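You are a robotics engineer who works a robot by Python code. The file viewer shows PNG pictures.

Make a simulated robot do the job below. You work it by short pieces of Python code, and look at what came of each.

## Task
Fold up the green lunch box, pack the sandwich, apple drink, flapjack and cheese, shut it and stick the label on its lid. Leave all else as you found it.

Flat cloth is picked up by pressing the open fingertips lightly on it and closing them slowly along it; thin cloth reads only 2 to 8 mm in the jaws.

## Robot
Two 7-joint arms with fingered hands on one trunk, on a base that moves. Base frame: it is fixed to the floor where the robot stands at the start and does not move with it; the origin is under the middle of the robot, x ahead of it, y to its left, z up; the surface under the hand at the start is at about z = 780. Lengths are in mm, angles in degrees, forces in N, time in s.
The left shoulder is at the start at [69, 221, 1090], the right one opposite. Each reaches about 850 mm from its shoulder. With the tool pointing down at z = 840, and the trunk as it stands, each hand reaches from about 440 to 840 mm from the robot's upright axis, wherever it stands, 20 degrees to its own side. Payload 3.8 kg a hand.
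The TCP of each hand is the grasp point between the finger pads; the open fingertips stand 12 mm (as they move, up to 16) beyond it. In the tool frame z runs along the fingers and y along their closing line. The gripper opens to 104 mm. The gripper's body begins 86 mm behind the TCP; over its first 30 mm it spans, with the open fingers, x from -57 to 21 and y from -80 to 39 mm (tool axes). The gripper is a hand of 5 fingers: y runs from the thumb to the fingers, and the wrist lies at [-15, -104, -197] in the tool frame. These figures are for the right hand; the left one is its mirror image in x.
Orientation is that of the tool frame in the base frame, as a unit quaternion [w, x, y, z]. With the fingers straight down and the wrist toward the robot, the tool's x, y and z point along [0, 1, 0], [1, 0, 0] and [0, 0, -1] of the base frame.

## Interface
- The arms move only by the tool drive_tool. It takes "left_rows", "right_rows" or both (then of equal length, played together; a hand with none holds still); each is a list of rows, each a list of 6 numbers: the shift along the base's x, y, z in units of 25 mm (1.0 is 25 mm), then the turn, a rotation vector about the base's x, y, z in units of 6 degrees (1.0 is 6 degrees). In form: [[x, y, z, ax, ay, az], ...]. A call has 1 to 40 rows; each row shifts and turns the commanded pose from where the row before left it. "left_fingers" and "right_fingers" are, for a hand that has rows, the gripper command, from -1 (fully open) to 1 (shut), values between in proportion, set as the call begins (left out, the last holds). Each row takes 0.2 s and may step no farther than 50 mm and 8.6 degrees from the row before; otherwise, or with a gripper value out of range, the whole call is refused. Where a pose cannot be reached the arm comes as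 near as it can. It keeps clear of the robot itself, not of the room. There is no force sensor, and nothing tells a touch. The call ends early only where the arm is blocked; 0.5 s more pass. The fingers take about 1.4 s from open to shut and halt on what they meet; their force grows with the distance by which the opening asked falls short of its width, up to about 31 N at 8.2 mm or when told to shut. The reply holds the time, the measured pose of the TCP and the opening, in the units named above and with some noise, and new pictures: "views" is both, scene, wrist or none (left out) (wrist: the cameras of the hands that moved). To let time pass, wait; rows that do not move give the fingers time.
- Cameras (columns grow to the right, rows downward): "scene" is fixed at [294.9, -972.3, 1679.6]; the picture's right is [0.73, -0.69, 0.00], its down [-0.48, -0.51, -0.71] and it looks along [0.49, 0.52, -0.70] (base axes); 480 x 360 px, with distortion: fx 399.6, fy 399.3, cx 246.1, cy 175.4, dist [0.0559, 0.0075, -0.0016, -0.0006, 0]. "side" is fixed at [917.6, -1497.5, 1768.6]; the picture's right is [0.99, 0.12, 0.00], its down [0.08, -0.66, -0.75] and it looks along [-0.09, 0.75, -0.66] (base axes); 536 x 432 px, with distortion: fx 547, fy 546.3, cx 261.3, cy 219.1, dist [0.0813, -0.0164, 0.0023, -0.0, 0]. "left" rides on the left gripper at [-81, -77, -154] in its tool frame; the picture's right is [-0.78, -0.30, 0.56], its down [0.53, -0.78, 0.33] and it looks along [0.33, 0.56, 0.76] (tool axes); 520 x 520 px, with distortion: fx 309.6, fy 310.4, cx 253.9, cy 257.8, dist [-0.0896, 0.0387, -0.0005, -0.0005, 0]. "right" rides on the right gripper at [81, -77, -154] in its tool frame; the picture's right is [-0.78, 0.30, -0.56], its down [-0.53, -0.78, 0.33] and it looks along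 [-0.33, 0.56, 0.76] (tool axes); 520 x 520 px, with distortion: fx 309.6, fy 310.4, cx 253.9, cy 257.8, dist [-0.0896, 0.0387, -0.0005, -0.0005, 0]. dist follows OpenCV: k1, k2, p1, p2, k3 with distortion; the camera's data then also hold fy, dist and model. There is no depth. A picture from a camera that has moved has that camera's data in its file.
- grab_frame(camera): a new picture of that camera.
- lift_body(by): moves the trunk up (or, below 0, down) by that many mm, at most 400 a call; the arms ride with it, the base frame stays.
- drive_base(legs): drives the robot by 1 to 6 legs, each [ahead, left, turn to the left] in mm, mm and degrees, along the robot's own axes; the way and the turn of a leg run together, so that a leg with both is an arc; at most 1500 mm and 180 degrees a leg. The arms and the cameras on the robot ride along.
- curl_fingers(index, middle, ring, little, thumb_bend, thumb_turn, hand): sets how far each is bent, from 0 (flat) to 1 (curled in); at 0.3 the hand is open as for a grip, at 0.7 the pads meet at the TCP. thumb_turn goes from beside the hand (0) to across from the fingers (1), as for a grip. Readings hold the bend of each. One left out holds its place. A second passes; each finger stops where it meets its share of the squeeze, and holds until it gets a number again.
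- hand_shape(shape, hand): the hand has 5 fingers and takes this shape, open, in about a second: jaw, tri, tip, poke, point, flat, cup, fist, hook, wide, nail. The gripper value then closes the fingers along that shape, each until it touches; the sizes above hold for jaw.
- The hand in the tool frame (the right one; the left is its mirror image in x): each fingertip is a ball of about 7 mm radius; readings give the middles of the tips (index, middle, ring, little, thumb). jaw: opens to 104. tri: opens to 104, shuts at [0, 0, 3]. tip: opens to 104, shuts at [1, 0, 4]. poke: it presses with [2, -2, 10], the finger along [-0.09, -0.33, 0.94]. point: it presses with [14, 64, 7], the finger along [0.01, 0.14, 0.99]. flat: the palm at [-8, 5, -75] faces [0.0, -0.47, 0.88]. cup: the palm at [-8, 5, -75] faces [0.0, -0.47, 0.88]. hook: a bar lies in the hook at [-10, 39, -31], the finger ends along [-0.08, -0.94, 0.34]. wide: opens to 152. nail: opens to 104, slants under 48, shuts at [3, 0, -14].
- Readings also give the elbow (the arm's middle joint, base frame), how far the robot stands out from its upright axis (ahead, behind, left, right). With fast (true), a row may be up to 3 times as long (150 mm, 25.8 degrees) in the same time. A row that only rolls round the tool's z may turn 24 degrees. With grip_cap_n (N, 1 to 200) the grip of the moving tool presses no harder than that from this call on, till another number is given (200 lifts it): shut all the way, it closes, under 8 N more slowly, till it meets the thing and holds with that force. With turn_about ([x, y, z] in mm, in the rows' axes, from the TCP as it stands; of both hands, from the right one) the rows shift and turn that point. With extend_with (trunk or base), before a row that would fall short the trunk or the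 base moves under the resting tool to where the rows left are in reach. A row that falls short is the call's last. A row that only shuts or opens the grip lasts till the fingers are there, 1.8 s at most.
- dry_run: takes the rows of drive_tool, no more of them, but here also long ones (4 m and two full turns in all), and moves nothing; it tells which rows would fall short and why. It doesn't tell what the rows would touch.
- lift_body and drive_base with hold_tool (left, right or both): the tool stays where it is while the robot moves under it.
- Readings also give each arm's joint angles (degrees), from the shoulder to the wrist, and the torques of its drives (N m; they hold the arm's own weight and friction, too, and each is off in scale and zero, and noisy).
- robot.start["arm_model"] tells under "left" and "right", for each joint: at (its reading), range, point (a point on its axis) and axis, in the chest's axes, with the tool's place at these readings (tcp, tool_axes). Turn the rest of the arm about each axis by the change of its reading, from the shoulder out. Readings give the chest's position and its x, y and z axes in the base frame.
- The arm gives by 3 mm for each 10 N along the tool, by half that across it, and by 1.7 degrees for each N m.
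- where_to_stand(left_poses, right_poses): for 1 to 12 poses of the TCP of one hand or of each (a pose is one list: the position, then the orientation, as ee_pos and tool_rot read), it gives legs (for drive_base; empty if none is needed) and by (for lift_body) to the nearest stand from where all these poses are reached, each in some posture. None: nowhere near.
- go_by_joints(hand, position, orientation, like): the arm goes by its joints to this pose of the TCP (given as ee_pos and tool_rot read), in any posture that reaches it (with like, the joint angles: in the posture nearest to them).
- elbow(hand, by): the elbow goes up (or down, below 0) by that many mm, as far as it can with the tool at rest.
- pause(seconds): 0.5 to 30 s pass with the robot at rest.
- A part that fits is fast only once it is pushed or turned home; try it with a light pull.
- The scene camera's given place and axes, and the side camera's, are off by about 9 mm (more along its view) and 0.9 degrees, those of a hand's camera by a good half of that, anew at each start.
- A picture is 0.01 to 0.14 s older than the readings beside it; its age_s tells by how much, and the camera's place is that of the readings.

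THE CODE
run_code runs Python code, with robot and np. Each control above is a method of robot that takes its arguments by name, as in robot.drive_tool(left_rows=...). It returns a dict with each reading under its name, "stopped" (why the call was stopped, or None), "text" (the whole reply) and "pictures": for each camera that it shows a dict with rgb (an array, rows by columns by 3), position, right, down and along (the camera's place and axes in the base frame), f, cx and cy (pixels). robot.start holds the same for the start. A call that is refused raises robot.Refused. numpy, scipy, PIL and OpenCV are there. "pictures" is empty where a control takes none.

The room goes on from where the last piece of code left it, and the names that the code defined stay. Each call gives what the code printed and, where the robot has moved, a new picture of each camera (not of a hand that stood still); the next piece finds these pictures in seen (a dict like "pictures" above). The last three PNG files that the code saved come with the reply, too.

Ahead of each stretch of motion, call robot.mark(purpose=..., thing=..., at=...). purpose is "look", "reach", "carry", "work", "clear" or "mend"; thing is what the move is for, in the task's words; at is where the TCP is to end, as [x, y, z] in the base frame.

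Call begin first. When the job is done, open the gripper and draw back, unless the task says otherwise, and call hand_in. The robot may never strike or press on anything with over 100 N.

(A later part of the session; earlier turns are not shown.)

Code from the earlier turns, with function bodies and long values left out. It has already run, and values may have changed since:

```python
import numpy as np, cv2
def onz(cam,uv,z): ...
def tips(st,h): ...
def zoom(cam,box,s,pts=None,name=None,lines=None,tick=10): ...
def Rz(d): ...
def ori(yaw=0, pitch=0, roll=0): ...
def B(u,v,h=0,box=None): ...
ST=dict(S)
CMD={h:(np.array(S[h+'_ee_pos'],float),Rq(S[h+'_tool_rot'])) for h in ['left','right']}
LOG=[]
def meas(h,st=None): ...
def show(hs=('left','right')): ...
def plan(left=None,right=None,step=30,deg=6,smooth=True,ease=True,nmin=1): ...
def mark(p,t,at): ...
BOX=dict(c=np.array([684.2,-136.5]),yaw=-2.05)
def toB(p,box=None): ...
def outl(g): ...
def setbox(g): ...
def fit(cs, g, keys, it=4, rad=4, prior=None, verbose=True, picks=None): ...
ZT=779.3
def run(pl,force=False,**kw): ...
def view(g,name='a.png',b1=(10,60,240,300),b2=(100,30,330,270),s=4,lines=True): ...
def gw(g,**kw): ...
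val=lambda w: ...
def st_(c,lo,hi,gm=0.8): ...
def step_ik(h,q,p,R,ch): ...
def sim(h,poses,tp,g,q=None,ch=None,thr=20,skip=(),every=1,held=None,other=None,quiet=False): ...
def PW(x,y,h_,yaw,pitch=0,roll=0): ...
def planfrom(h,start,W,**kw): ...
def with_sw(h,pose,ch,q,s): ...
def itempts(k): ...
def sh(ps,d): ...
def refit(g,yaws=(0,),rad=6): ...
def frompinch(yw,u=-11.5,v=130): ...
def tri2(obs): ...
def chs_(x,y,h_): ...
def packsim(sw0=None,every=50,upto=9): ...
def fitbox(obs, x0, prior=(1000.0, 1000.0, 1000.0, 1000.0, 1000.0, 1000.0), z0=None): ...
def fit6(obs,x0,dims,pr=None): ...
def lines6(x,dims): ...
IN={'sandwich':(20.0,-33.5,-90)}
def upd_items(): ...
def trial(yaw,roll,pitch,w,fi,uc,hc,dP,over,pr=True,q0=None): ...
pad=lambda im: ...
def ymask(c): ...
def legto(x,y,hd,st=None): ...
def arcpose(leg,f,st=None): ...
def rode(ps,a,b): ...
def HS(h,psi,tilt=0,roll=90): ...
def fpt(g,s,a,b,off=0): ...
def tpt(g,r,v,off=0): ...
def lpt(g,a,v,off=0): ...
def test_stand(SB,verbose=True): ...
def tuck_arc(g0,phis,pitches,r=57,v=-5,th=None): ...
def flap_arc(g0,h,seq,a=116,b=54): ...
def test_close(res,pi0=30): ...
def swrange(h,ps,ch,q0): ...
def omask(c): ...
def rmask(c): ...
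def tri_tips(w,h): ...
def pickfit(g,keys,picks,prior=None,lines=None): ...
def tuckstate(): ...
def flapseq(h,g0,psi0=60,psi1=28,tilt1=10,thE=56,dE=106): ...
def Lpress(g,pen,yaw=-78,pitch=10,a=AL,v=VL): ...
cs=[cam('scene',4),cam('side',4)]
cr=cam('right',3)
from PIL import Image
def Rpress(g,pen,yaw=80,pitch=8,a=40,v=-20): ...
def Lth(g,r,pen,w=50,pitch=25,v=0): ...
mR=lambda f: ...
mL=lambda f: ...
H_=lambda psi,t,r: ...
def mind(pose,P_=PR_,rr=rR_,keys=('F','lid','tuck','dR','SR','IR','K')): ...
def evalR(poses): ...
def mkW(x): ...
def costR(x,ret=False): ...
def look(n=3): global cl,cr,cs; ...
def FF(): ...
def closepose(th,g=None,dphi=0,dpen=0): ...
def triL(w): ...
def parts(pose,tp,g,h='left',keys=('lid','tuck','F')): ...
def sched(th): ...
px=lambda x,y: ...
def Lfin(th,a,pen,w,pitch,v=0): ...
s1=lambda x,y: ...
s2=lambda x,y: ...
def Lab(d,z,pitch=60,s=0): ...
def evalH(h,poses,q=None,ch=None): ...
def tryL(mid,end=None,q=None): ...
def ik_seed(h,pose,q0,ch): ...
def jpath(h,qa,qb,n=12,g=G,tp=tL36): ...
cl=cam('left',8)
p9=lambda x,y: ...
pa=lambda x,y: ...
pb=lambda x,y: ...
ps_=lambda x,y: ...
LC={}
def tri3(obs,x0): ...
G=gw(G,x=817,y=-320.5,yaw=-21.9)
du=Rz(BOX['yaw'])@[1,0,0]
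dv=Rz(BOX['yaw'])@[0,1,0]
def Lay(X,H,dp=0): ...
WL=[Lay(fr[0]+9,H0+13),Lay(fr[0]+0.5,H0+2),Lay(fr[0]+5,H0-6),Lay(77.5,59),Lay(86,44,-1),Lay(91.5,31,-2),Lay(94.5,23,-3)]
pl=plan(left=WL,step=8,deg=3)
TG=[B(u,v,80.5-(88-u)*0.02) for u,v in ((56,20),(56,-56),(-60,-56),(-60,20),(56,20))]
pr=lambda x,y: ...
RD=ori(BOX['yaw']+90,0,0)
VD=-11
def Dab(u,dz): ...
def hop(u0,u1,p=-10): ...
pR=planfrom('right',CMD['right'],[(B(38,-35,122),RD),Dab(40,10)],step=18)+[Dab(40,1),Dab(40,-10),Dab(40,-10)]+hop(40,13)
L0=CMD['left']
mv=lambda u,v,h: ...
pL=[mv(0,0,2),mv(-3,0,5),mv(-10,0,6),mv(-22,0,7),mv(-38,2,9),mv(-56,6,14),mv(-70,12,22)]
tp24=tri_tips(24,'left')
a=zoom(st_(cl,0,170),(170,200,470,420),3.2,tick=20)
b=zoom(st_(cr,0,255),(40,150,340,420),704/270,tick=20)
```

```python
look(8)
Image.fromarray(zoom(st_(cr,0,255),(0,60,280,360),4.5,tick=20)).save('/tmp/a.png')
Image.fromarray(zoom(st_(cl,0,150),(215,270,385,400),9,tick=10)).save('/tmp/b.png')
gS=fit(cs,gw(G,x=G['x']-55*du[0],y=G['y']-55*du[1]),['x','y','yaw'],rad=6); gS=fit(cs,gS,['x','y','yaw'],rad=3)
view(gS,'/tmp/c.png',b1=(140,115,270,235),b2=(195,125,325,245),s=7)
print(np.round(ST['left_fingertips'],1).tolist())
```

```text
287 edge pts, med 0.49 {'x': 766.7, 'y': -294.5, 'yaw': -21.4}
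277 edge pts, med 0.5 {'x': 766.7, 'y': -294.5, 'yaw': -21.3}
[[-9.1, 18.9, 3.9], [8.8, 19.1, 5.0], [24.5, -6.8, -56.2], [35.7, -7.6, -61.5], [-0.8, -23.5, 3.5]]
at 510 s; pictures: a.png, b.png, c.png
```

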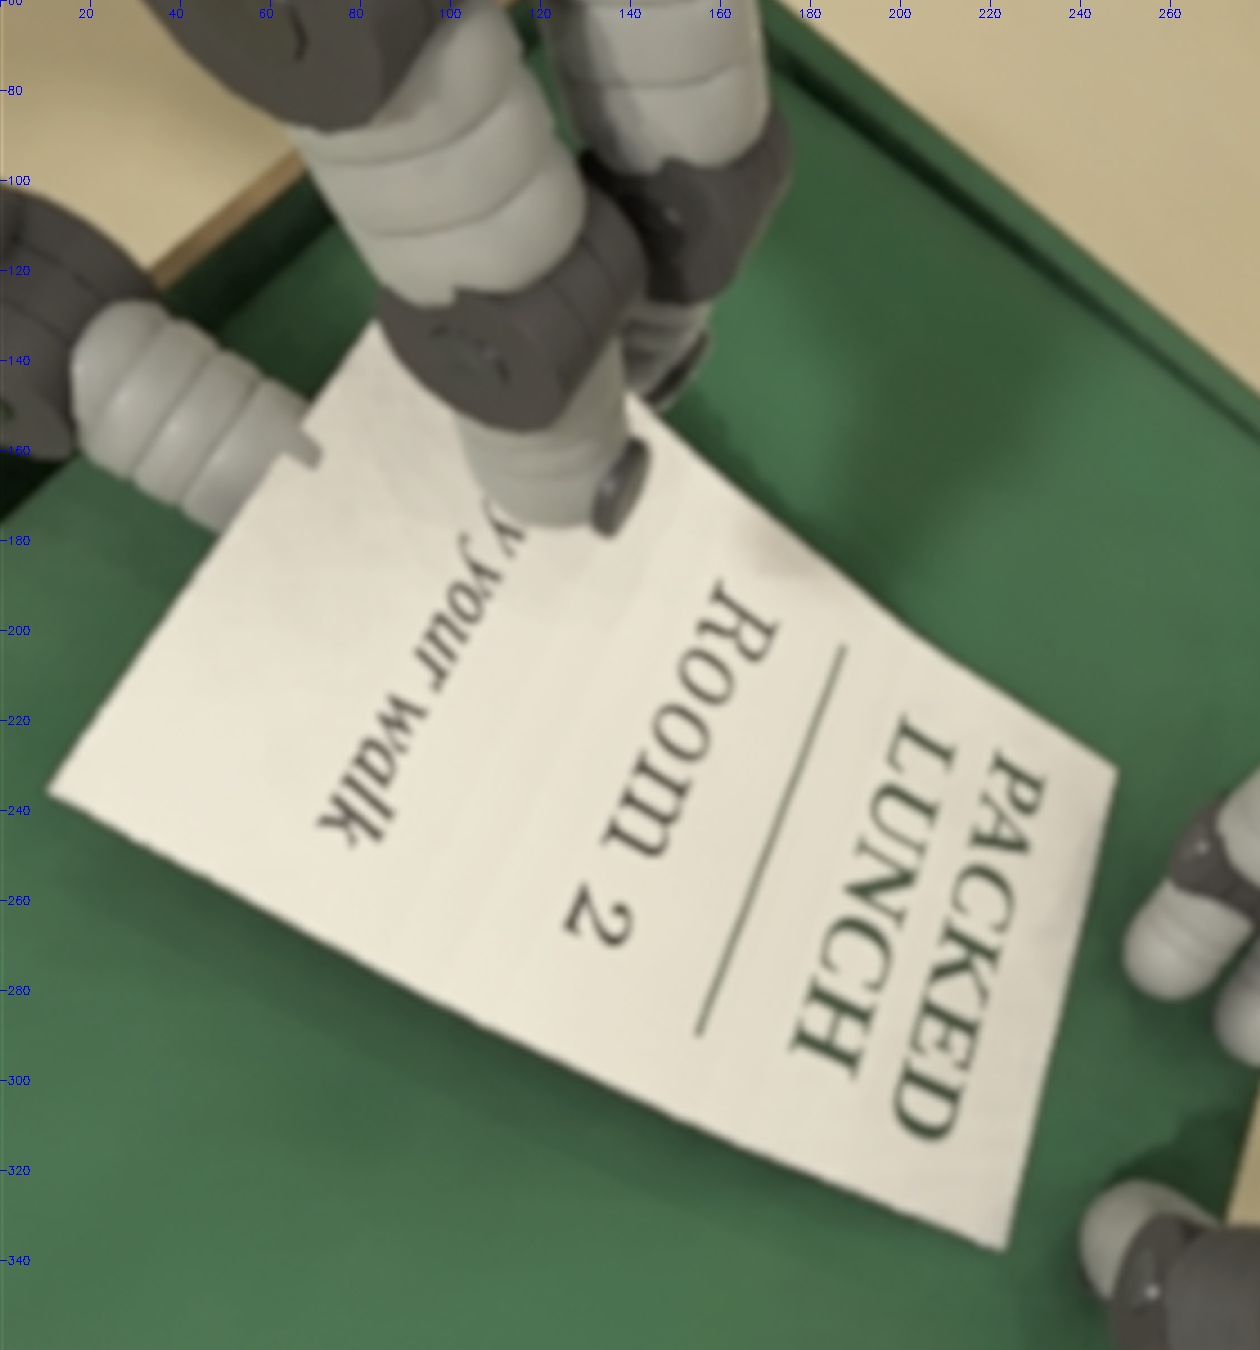

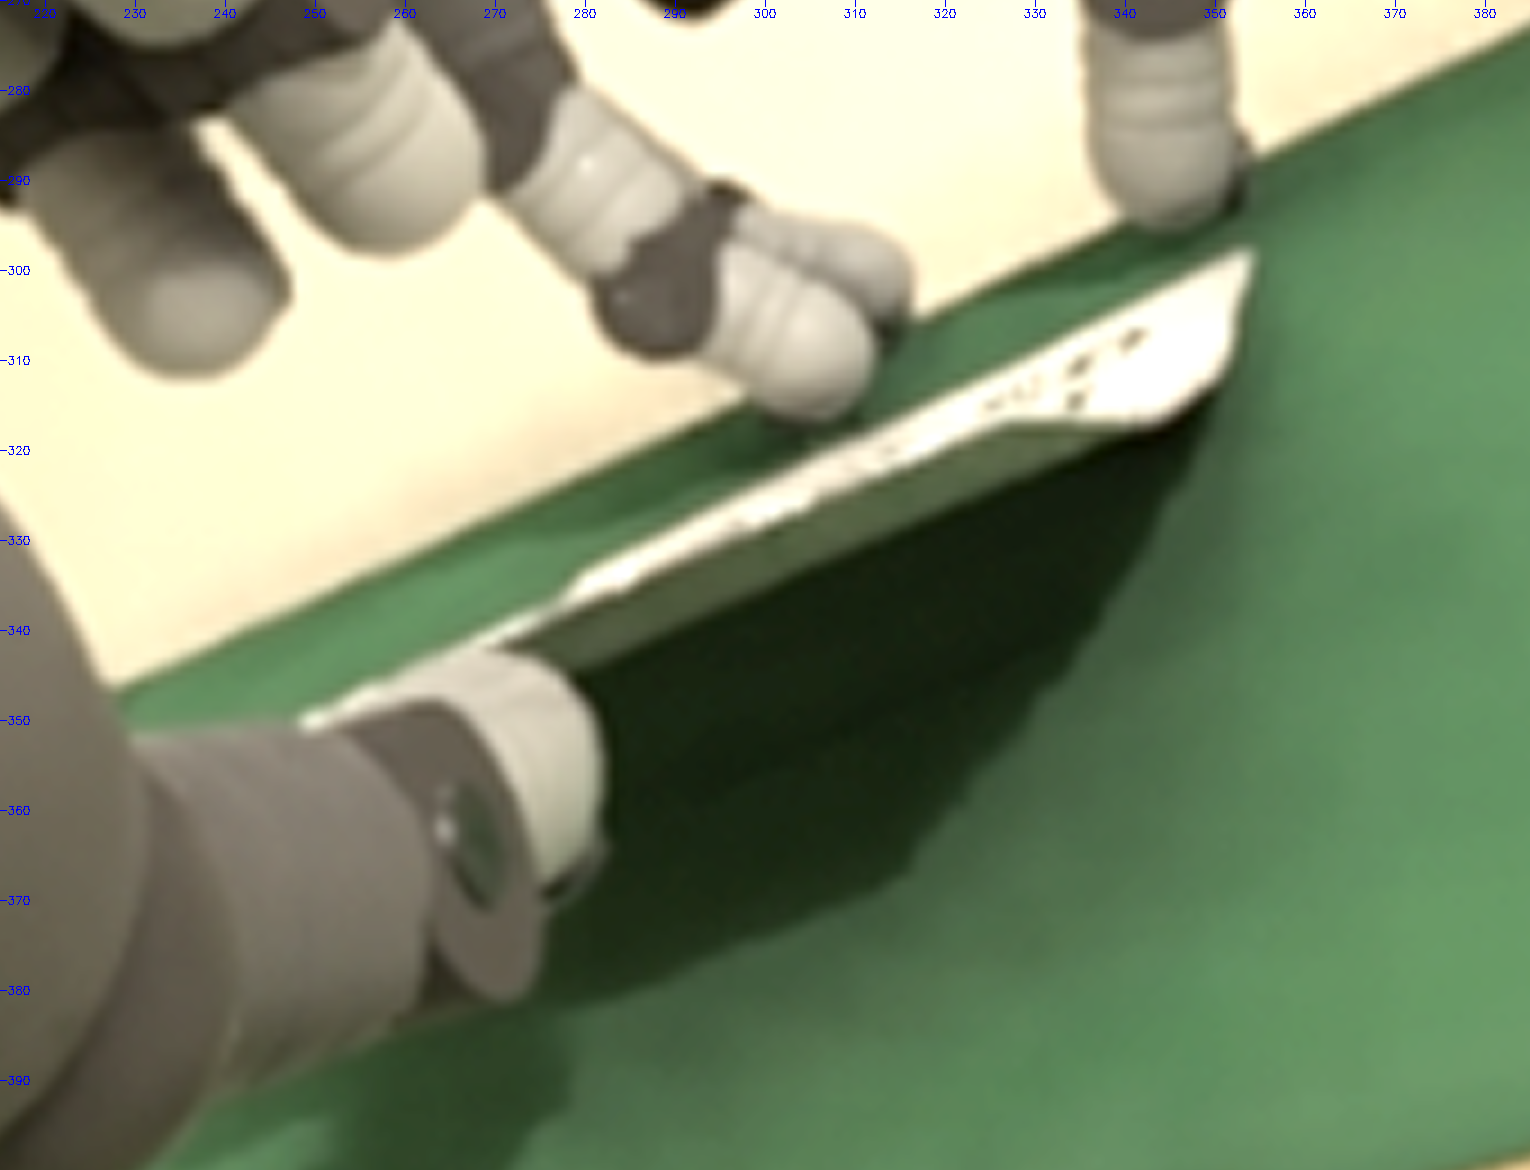

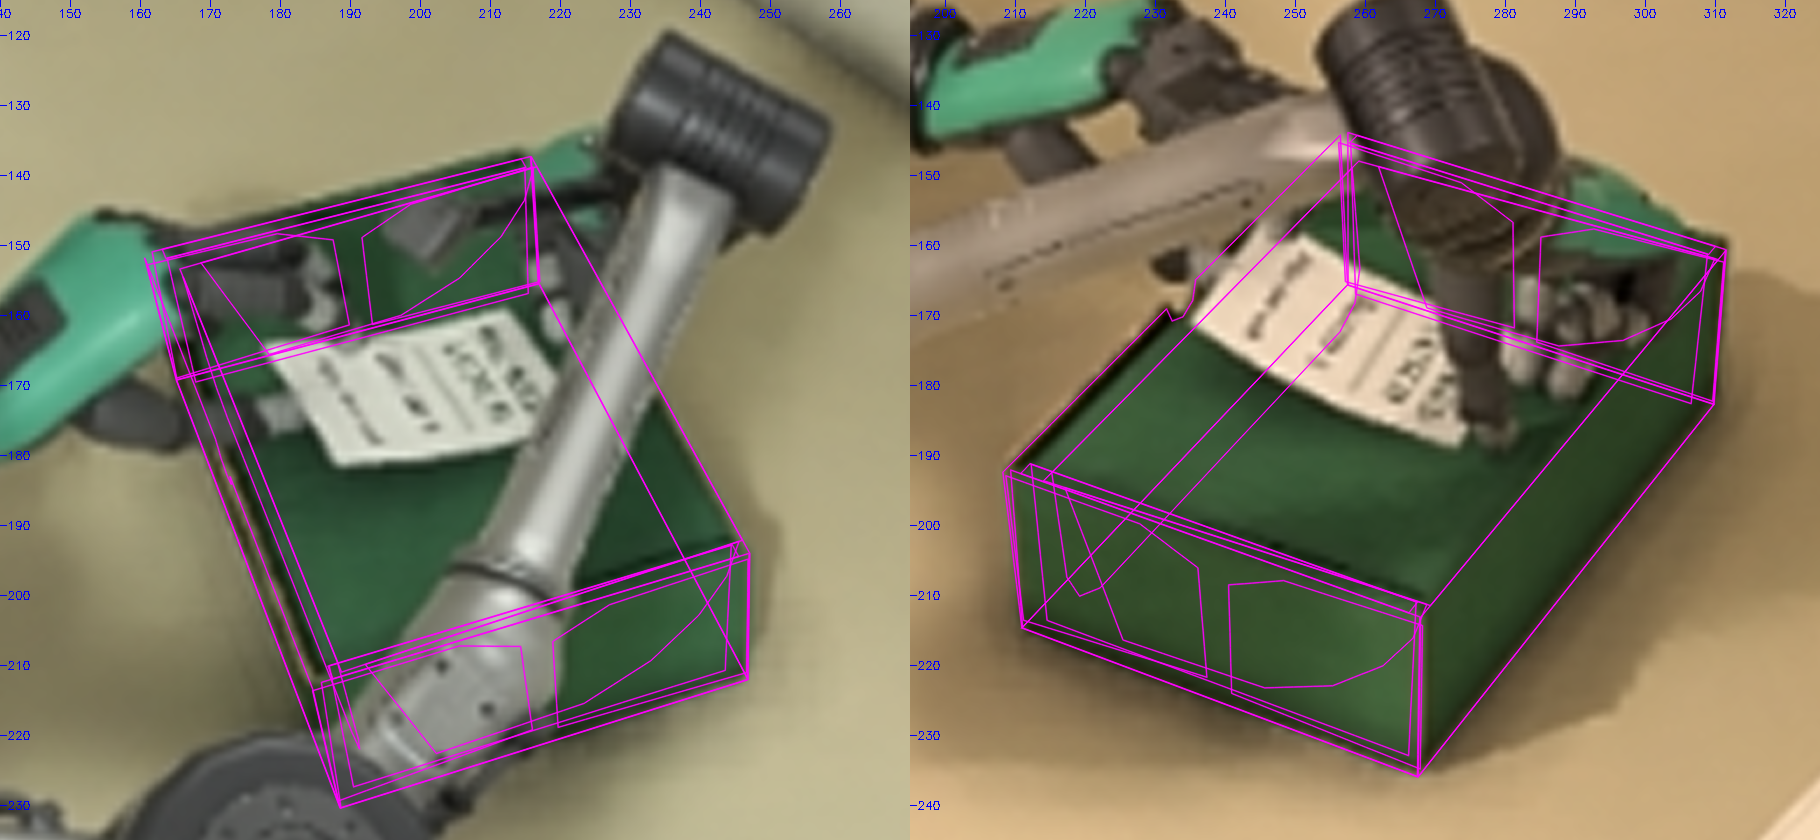

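```python
G=gw(G,x=766.7,y=-293.5,yaw=-21.3); setbox(G); upd_items(); du=Rz(BOX['yaw'])@[1,0,0]; dv=Rz(BOX['yaw'])@[0,1,0]
pr=lambda x,y:(x/4.5,60+y/4.5); pl9=lambda x,y:(215+x/9,270+y/9); q1=lambda x,y:(140+x/7,115+y/7); q2=lambda x,y:(195+(x-910)/7,125+y/7)
for nm,ob in (('FR',[(cr,pr(45,791)),(cl,pl9(1010,420)),(cs[0],q1(336,467)),(cs[1],q2(1187,326))]),('BR',[(cr,pr(1005,1252)),(cl,pl9(1255,247)),(cs[1],q2(1462,449))]),('BL',[(cr,pr(1119,768)),(cs[0],q1(505,308))]),('FL',[(cs[0],q1(262,345)),(cs[1],q2(1272,222))])):
    LC[nm],rs=tri3(ob,B(0,0,100)); print(nm,np.round(toB(LC[nm]),1),rs)
print('left tips',np.round([toB(p) for p in tips(ST,'left')],1)[[0,1,4]].tolist()); print('right tips',np.round([toB(p) for p in tips(ST,'right')],1)[[0,1,4]].tolist())
print('hinge in R cam',np.round(toB(onz(cr,(313,177),ZT+81)[0]),1),np.round(toB(onz(cr,(223,517),ZT+81)[0]),1))
print('far corners R cam',np.round(toB(onz(cr,pr(1119,768),ZT+81)[0]),1),np.round(toB(onz(cr,pr(1005,1252),ZT+81)[0]),1))
```

```text
FR [-54.2 -51.3 109.5] [-0.9  3.3 -4.5  1.   0.2 -0.6  0.8 -0.6]
BR [ 54.5 -37.3  80.9] [-0.4  2.2 -3.1  1.2 -0.3 -0.4]
BL [47.7 47.  72.8] [-0.1  0.   0.2 -0.3]
FL [-63.2  26.  106.6] [ 0.   0.3  0.1 -0.3]
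left tips [[-37.3, -17.8, 138.5], [-39.0, -0.0, 137.1], [-62.7, -15.1, 103.6]]
right tips [[58.9, 6.9, 90.4], [76.2, 5.5, 90.0], [68.6, -35.7, 91.6]]
hinge in R cam [ 84.2 136.1  81. ] [  86.5 -117.    81. ]
far corners R cam [44.6 40.4 81. ] [ 54.1 -36.   81. ]
at 510 s; pictures: none, as the robot has not moved
```

```python
Image.fromarray(zoom(st_(cr,0,200),(0,20,340,520),2.6,tick=20,lines=outl(G))).save('/tmp/a.png')
bS={'c':np.array([gS['x'],gS['y']]),'yaw':gS['yaw']}
print('fixed cams: FR',np.round(toB(tri3([(cs[0],q1(336,467)),(cs[1],q2(1187,326))],B(0,0,100))[0],bS),1),'FL',np.round(toB(LC['FL'],bS),1),'BR',np.round(toB(onz(cs[1],q2(1462,449),ZT+80.5)[0],bS),1),'BL',np.round(toB(onz(cs[0],q1(505,308),ZT+80.5)[0],bS),1))
for L in LOG[-12:]: print(L.get('clock'),L.get('left_width'),L.get('left_bend'),L.get('left_fingertips',[0]*5)[4])
```

```text
fixed cams: FR [-55.6 -52.4 108.9] FL [-63.6  26.9 106.6] BR [ 55.5 -37.   80.5] BL [44.  39.1 80.5]
479.8 51.1 [0.5, 0.51, 0.95, 0.96, 0.5, 1.0] [-0.1, -34.3, 2.7]
481.9 50.5 [0.5, 0.51, 0.95, 0.96, 0.51, 1.0] [0.6, -33.2, 3.5]
484.1 73.8 [0.42, 0.42, 0.95, 0.96, 0.41, 0.99] [0.5, -43.6, 2.5]
485.8 73.8 [0.42, 0.42, 0.95, 0.96, 0.41, 0.99] [0.5, -43.6, 2.5]
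489.4 73.8 [0.42, 0.42, 0.95, 0.96, 0.41, 0.99] [0.5, -43.6, 2.5]
492.1 37.1 [0.56, 0.56, 0.95, 0.96, 0.55, 1.0] [-0.1, -26.2, 3.4]
494.4 2.0 [0.7, 0.71, 0.98, 0.99, 0.68, 1.0] [0.0, -8.5, 1.7]
495.6 1.1 [0.71, 0.71, 1.0, 1.0, 0.68, 1.0] [2.3, -7.8, 1.8]
500.5 0.0 [0.71, 0.71, 1.0, 1.0, 0.69, 1.0] [-0.4, -8.8, 2.2]
503.9 0.0 [0.7, 0.71, 1.0, 1.0, 0.69, 1.0] [-0.4, -7.4, 2.4]
507.5 0.0 [0.7, 0.71, 1.0, 1.0, 0.69, 1.0] [0.4, -7.6, 2.6]
510.2 24.0 [0.61, 0.61, 0.95, 0.96, 0.6, 1.0] [-0.8, -23.5, 3.5]
at 510 s; pictures: a.png
```

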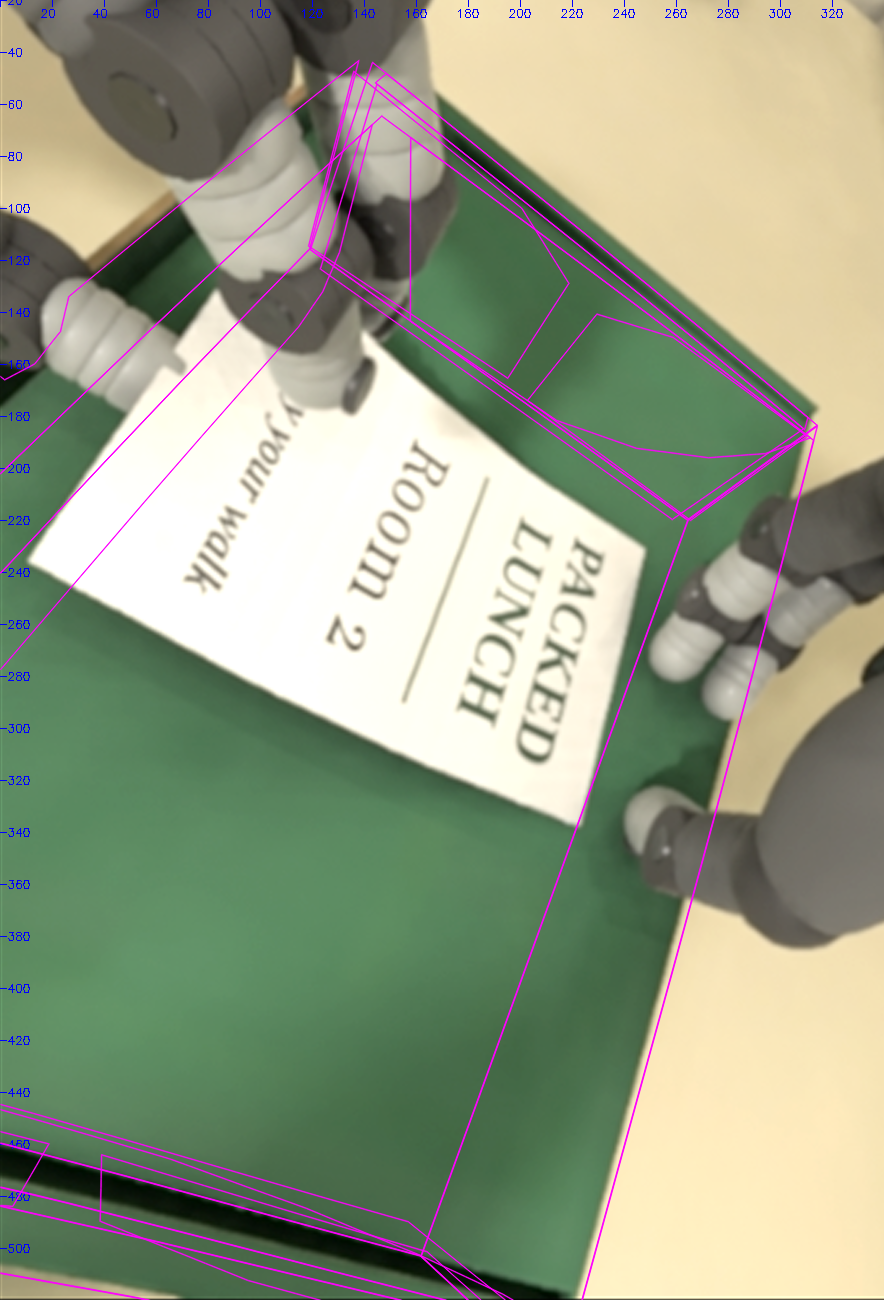

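```python
RD=ori(BOX['yaw']+90+3,0,0)
def Dab(u,dz,v=None): return (B(u-4,(2+(u-45)*0.075 if v is None else v)+1,93.8-(40-u)*0.035+dz),RD)
R0c=CMD['right']; print(np.round(toB(R0c[0]),1))
pR=[sh(R0c,[0,0,8]),sh(R0c,[0,0,18])]+planfrom('right',sh(R0c,[0,0,18]),[Dab(52,17,-7),Dab(35,13)],step=12,ease=False)
L0=CMD['left']; n=len(pR); pL=[sh(L0,(du*3+dv*6.5+np.array([0,0,-5]))*f) for f in np.linspace(0,1,n+1)[1:]]
q=sim('right',pR,tri_tips(30,'right'),G,thr=25,every=30,skip=('label','lid','K','dR','dL','eKR','IR','SR','tuck')+tuple(IN),other=('left',pL,np.array(ST['left_fingertips'])))
mark('mend','label',pR[-1][0])
r=run({'left':pL,'right':pR})
show(); FF(); look(6); print(np.round(ST['left_fingertips'],1).tolist())
a=zoom(st_(cl,0,150),(215,270,385,400),5.4,tick=10); b=zoom(st_(cr,0,255),(20,100,340,380),702/280,tick=20)
Image.fromarray(np.hstack([a[:701],b[:701]])).save('/tmp/a.png')
view(G,'/tmp/c.png',b1=(140,115,270,235),b2=(195,125,325,245),s=7,lines=False)
```

```text
[ 67.6 -17.   82.9]
0 [823, -334, 870] m35(j7) d529 sw58 elb [496, -559, 1027] 
5 [796, -303, 886] m31(j7) d506 sw58 elb [493, -562, 1026] 
left tcp [ 719.9 -279.1  897.2] err [ 0.6  1.3 -2.1] rot err [-0.1 -0.1 -0.2] w 27.4 tri bend [0.61, 0.61, 0.95, 0.96, 0.58, 1.0] 
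   q [13.4, 11.7, -55.2, 112.6, -67.2, -50.1, 73.7] tq [6.77, -4.8, 1.39, 6.73, -0.97, 0.32, 0.0] elb [349.0, 62.9, 863.8]
right tcp [ 798.5 -306.1  884.8] err [ 2.1 -3.4 -1.1] rot err [ 0.5 -0.2 -0.3] w 28.1 tri bend [0.58, 0.58, 0.95, 0.96, 0.59, 1.0] 
   q [63.8, 33.7, -51.0, 82.4, -97.1, 73.0, 140.4] tq [17.0, 0.34, 7.61, 3.42, 0.47, -0.61, 0.02] elb [493.2, -563.1, 1024.3]
FL(u,v,h) [ 0.1  0.1 -0.1] FR [ 0.   0.1 -0.5]
[[-9.1, 18.9, 3.9], [8.8, 19.1, 5.0], [24.5, -6.8, -56.2], [35.7, -7.6, -61.5], [0.0, -23.3, 3.0]]
at 512 s; pictures: scene, right, left, side, a.png, c.png
```

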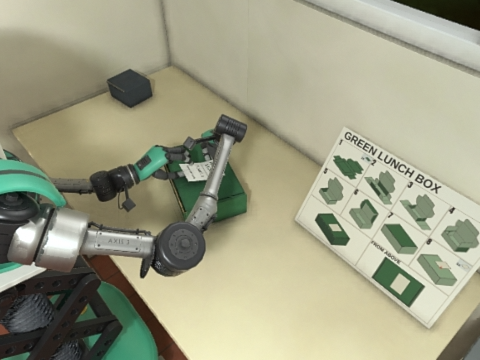

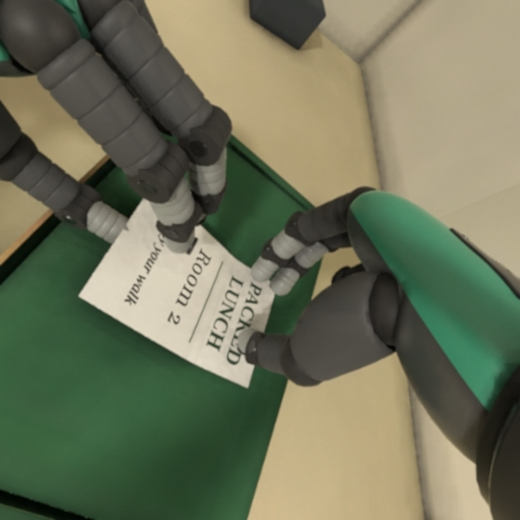

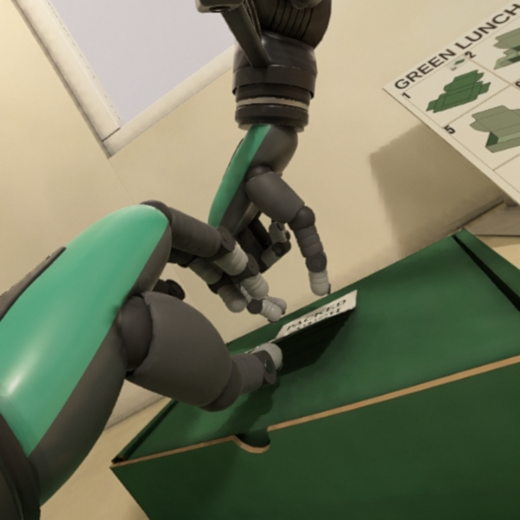

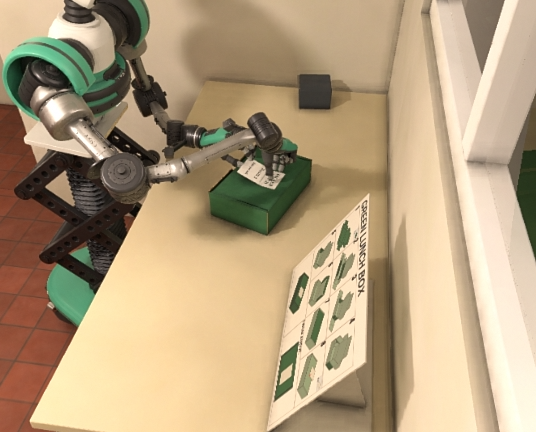

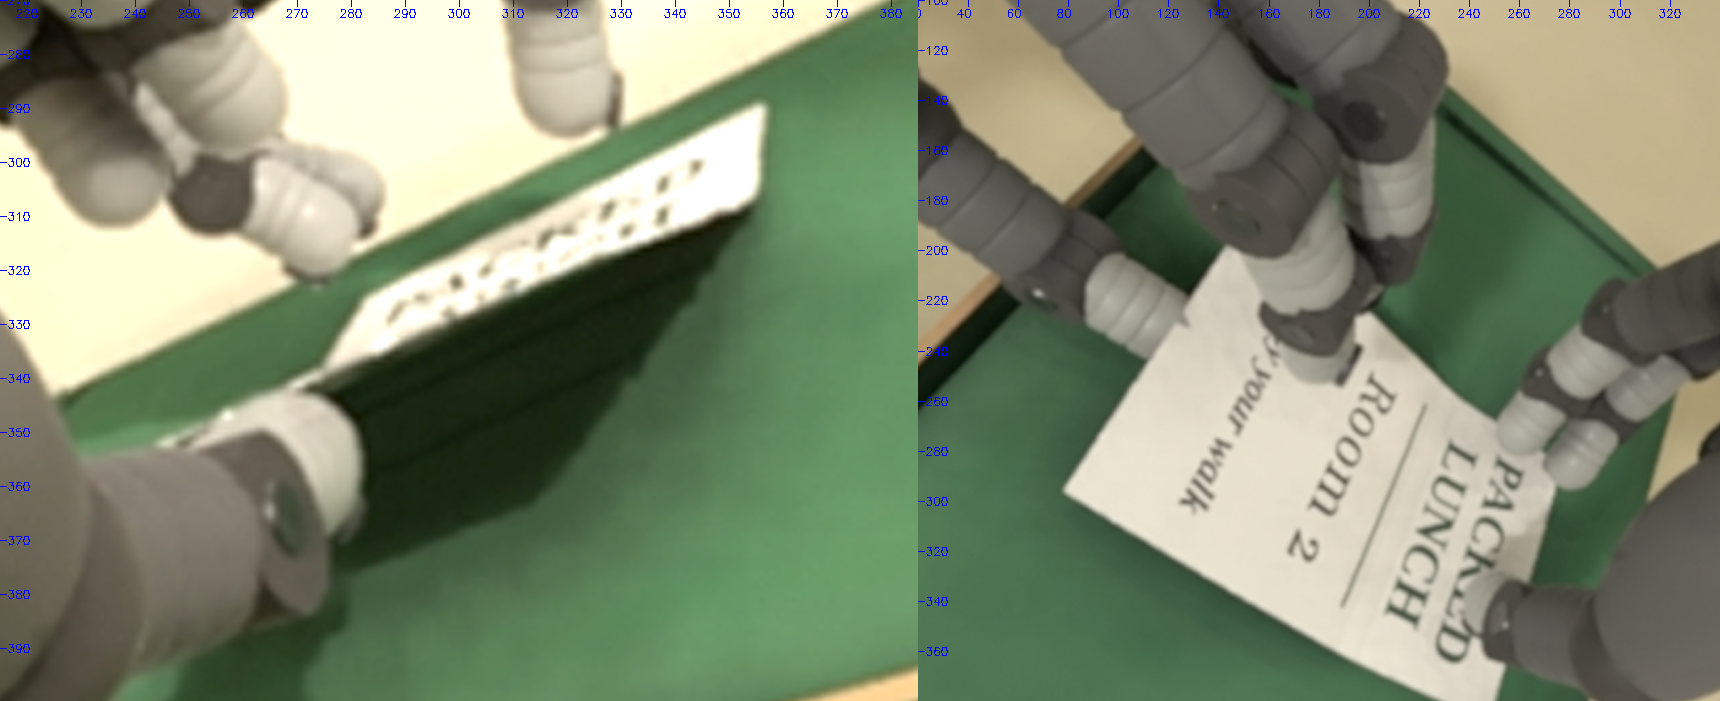

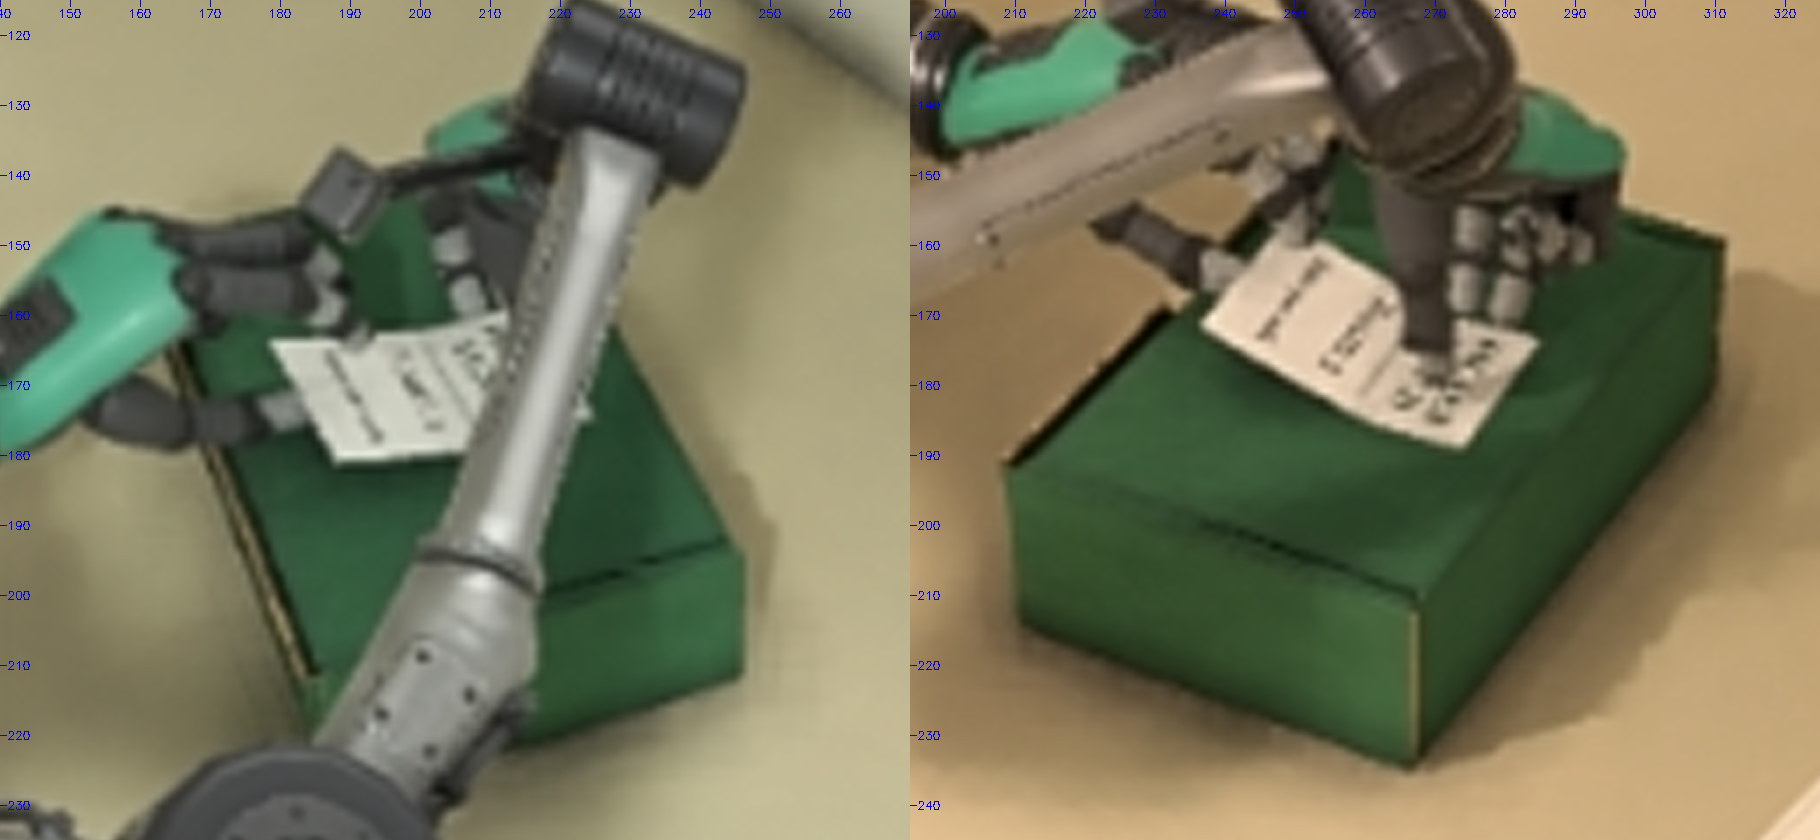

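```python
print('fixed cams: FR',np.round(toB(tri3([(cs[0],q1(336,463)),(cs[1],q2(1200,326))],B(0,0,100))[0],bS),1),'BR',np.round(toB(onz(cs[1],q2(1464,448),ZT+80.5)[0],bS),1),'BL',np.round(toB(onz(cs[1],q2(1540,341),ZT+80.5)[0],bS),1))
pR=[Dab(35,5),Dab(35,-2),Dab(35,-7)]+[Dab(35,-7)]*5
L0=CMD['left']; mv=lambda u,v,h:sh(L0,du*u+dv*v+[0,0,h])
pL=[L0]*4+[mv(-2,0,-1.5),mv(-5,0,-3),mv(-8,0,-4),mv(-11,0,-5)]
mark('work','label',pR[-1][0])
r=run({'left':pL,'right':pR})
show(); FF(); look(6); print(np.round(ST['left_fingertips'],1).tolist()); print('left tips',np.round([toB(p) for p in tips(ST,'left')],1)[[0,1,4]].tolist())
a=zoom(st_(cl,0,150),(215,270,385,400),5.4,tick=10); b=zoom(st_(cr,0,255),(20,120,340,400),702/280,tick=20)
Image.fromarray(np.hstack([a[:701],b[:701]])).save('/tmp/a.png')
view(G,'/tmp/c.png',b1=(140,115,270,235),b2=(195,125,325,245),s=7,lines=False)
```

```text
fixed cams: FR [-54.1 -45.8 104.8] BR [ 55.9 -36.1  80.5] BL [50.3 38.6 80.5]
left tcp [ 710.4 -275.1  894. ] err [ 1.3  1.3 -0.3] rot err [-0.1 -0.1 -0.2] w 23.6 tri bend [0.61, 0.61, 0.95, 0.96, 0.61, 1.0] 
   q [12.5, 13.3, -56.2, 113.5, -68.4, -50.9, 75.1] tq [7.23, -4.99, 1.82, 6.86, -0.92, 0.42, 0.03] elb [343.4, 71.3, 866.3]
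right tcp [ 799.9 -303.6  870.8] err [ 3.5 -0.9  4.9] rot err [ 0.3 -0.5 -0.3] w 30.9 tri bend [0.58, 0.59, 0.95, 0.96, 0.58, 1.0] 
   q [62.8, 33.2, -51.6, 81.5, -97.9, 71.5, 139.5] tq [8.44, 0.89, 2.21, 1.17, -0.37, -0.06, -0.1] elb [492.5, -563.5, 1019.8]
FL(u,v,h) [ 2.6 -0.4 -0. ] FR [  0.4   3.1 -15.8]
[[-9.1, 18.9, 3.9], [8.8, 19.1, 5.0], [24.5, -6.8, -56.2], [35.7, -7.6, -61.5], [0.4, -20.2, 3.8]]
left tips [[-44.0, -9.5, 128.3], [-45.7, 8.3, 127.0], [-67.5, -5.1, 96.0]]
at 515 s; pictures: scene, right, left, side, a.png, c.png
```

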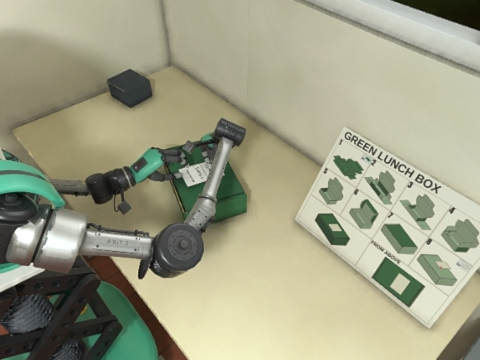

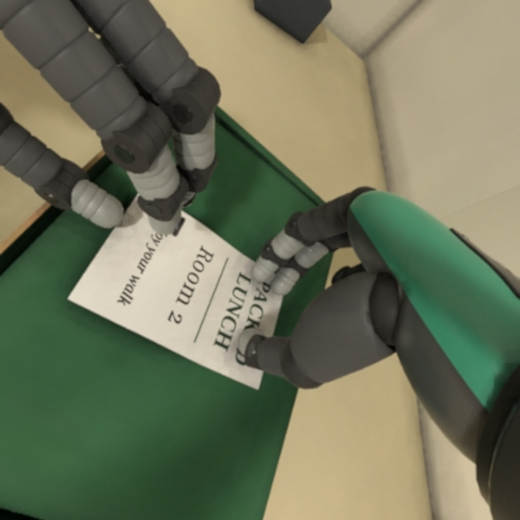

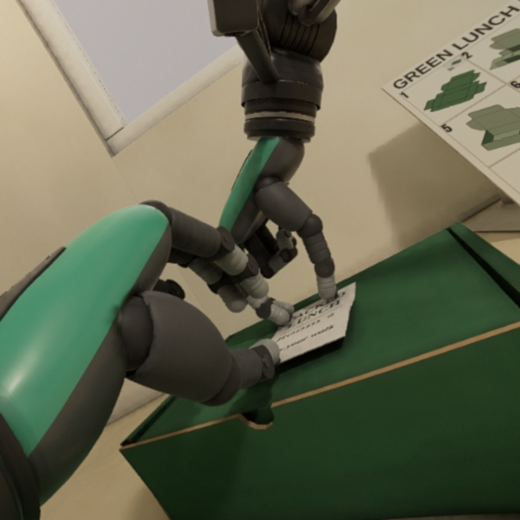

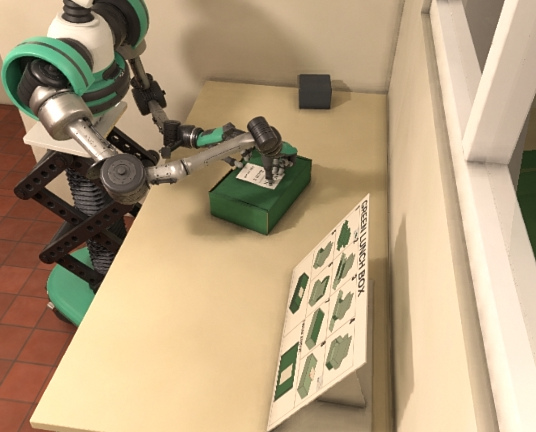

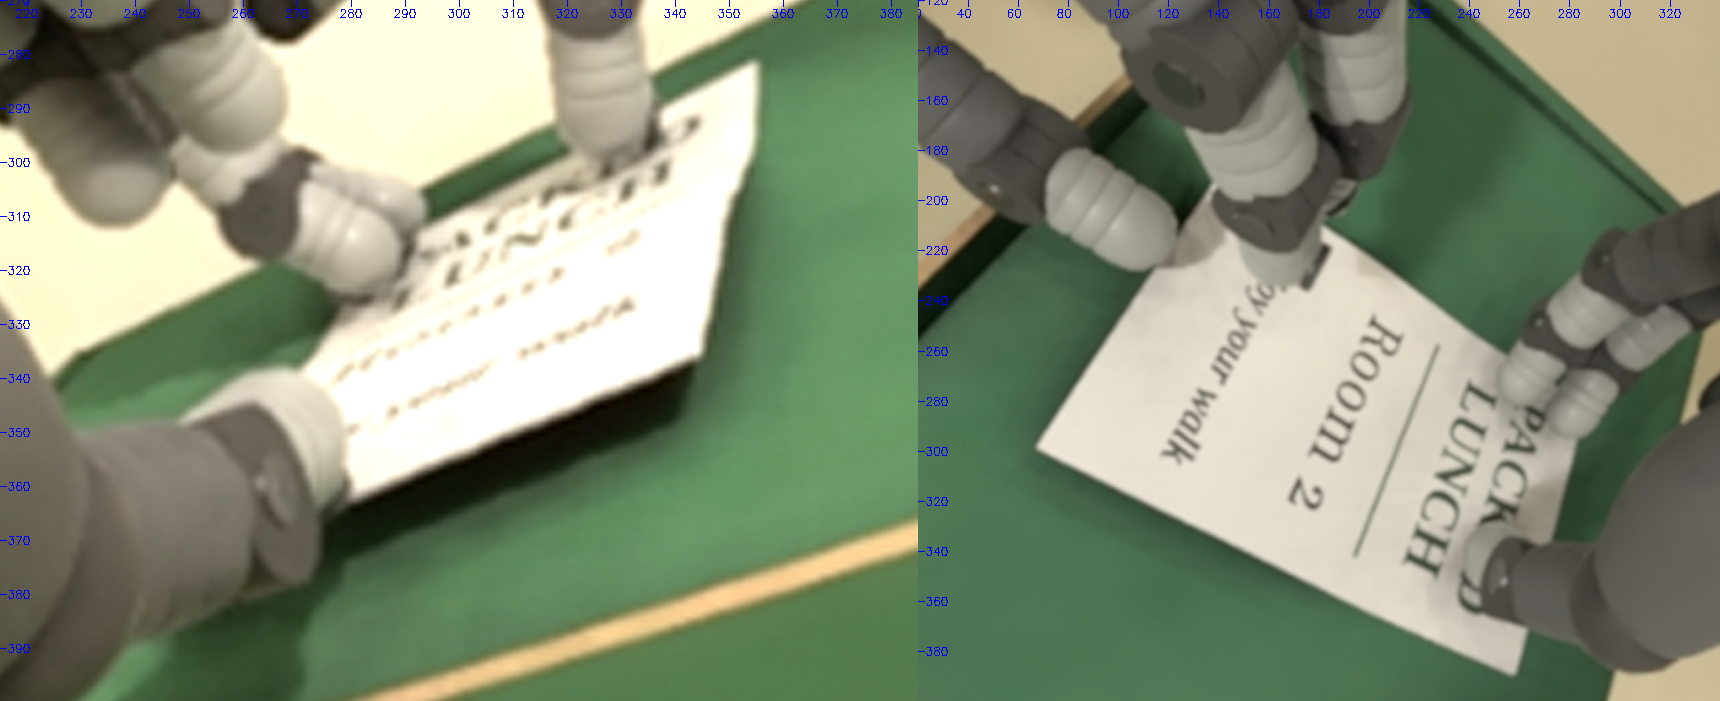

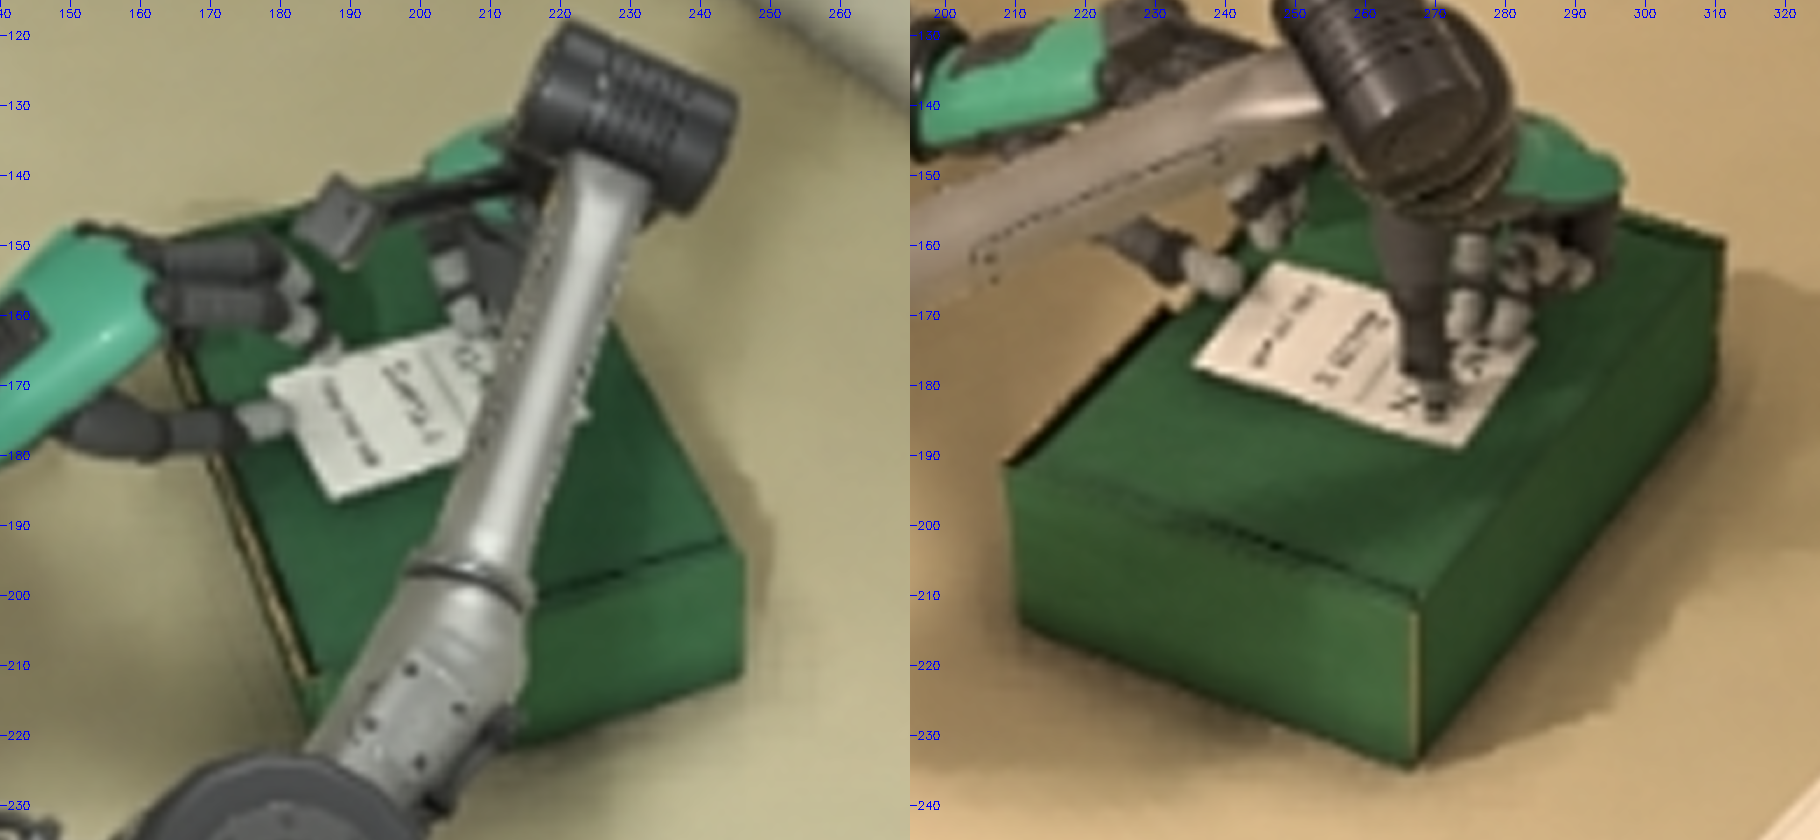

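```python
L0=CMD['left']
pL=[mv(-4,0,1),mv(-11,1,3),mv(-18,2,7)]
mark('clear','label',pL[-1][0])
r=run({'left':pL})
show(); FF(); look(6); print(np.round(ST['left_fingertips'],1).tolist())
a=zoom(st_(cl,0,150),(215,270,385,400),5.4,tick=10); b=zoom(st_(cr,0,255),(20,120,340,400),702/280,tick=20)
Image.fromarray(np.hstack([a[:701],b[:701]])).save('/tmp/a.png')
```

```text
left tcp [ 693.3 -268.3  901.7] err [ 0.3 -0.3  0.4] rot err [-0.1 -0.1 -0.2] w 23.6 tri bend [0.61, 0.61, 0.95, 0.96, 0.61, 1.0] 
   q [10.3, 14.9, -56.7, 117.7, -68.6, -52.0, 73.5] tq [6.27, -4.16, 1.88, 7.16, -0.89, 0.36, -0.04] elb [332.0, 81.8, 865.5]
right tcp [ 799.8 -304.   872.2] err [ 3.4 -1.3  6.3] rot err [ 0.2 -0.5 -0.5] w 26.7 tri bend [0.58, 0.58, 0.95, 0.96, 0.61, 1.0] 
   q [63.0, 33.2, -51.7, 81.5, -98.0, 71.7, 139.7] tq [8.41, 0.29, 1.76, 1.06, -0.41, -0.18, -0.09] elb [492.5, -563.5, 1019.8]
FL(u,v,h) [ 1.2  0.3 -0.1] FR [  0.6   4.1 -16.8]
[[-9.1, 18.9, 3.9], [8.8, 19.1, 5.0], [24.5, -6.8, -56.2], [35.7, -7.6, -61.5], [0.4, -20.2, 3.8]]
at 516 s; pictures: scene, right, left, side, a.png
```

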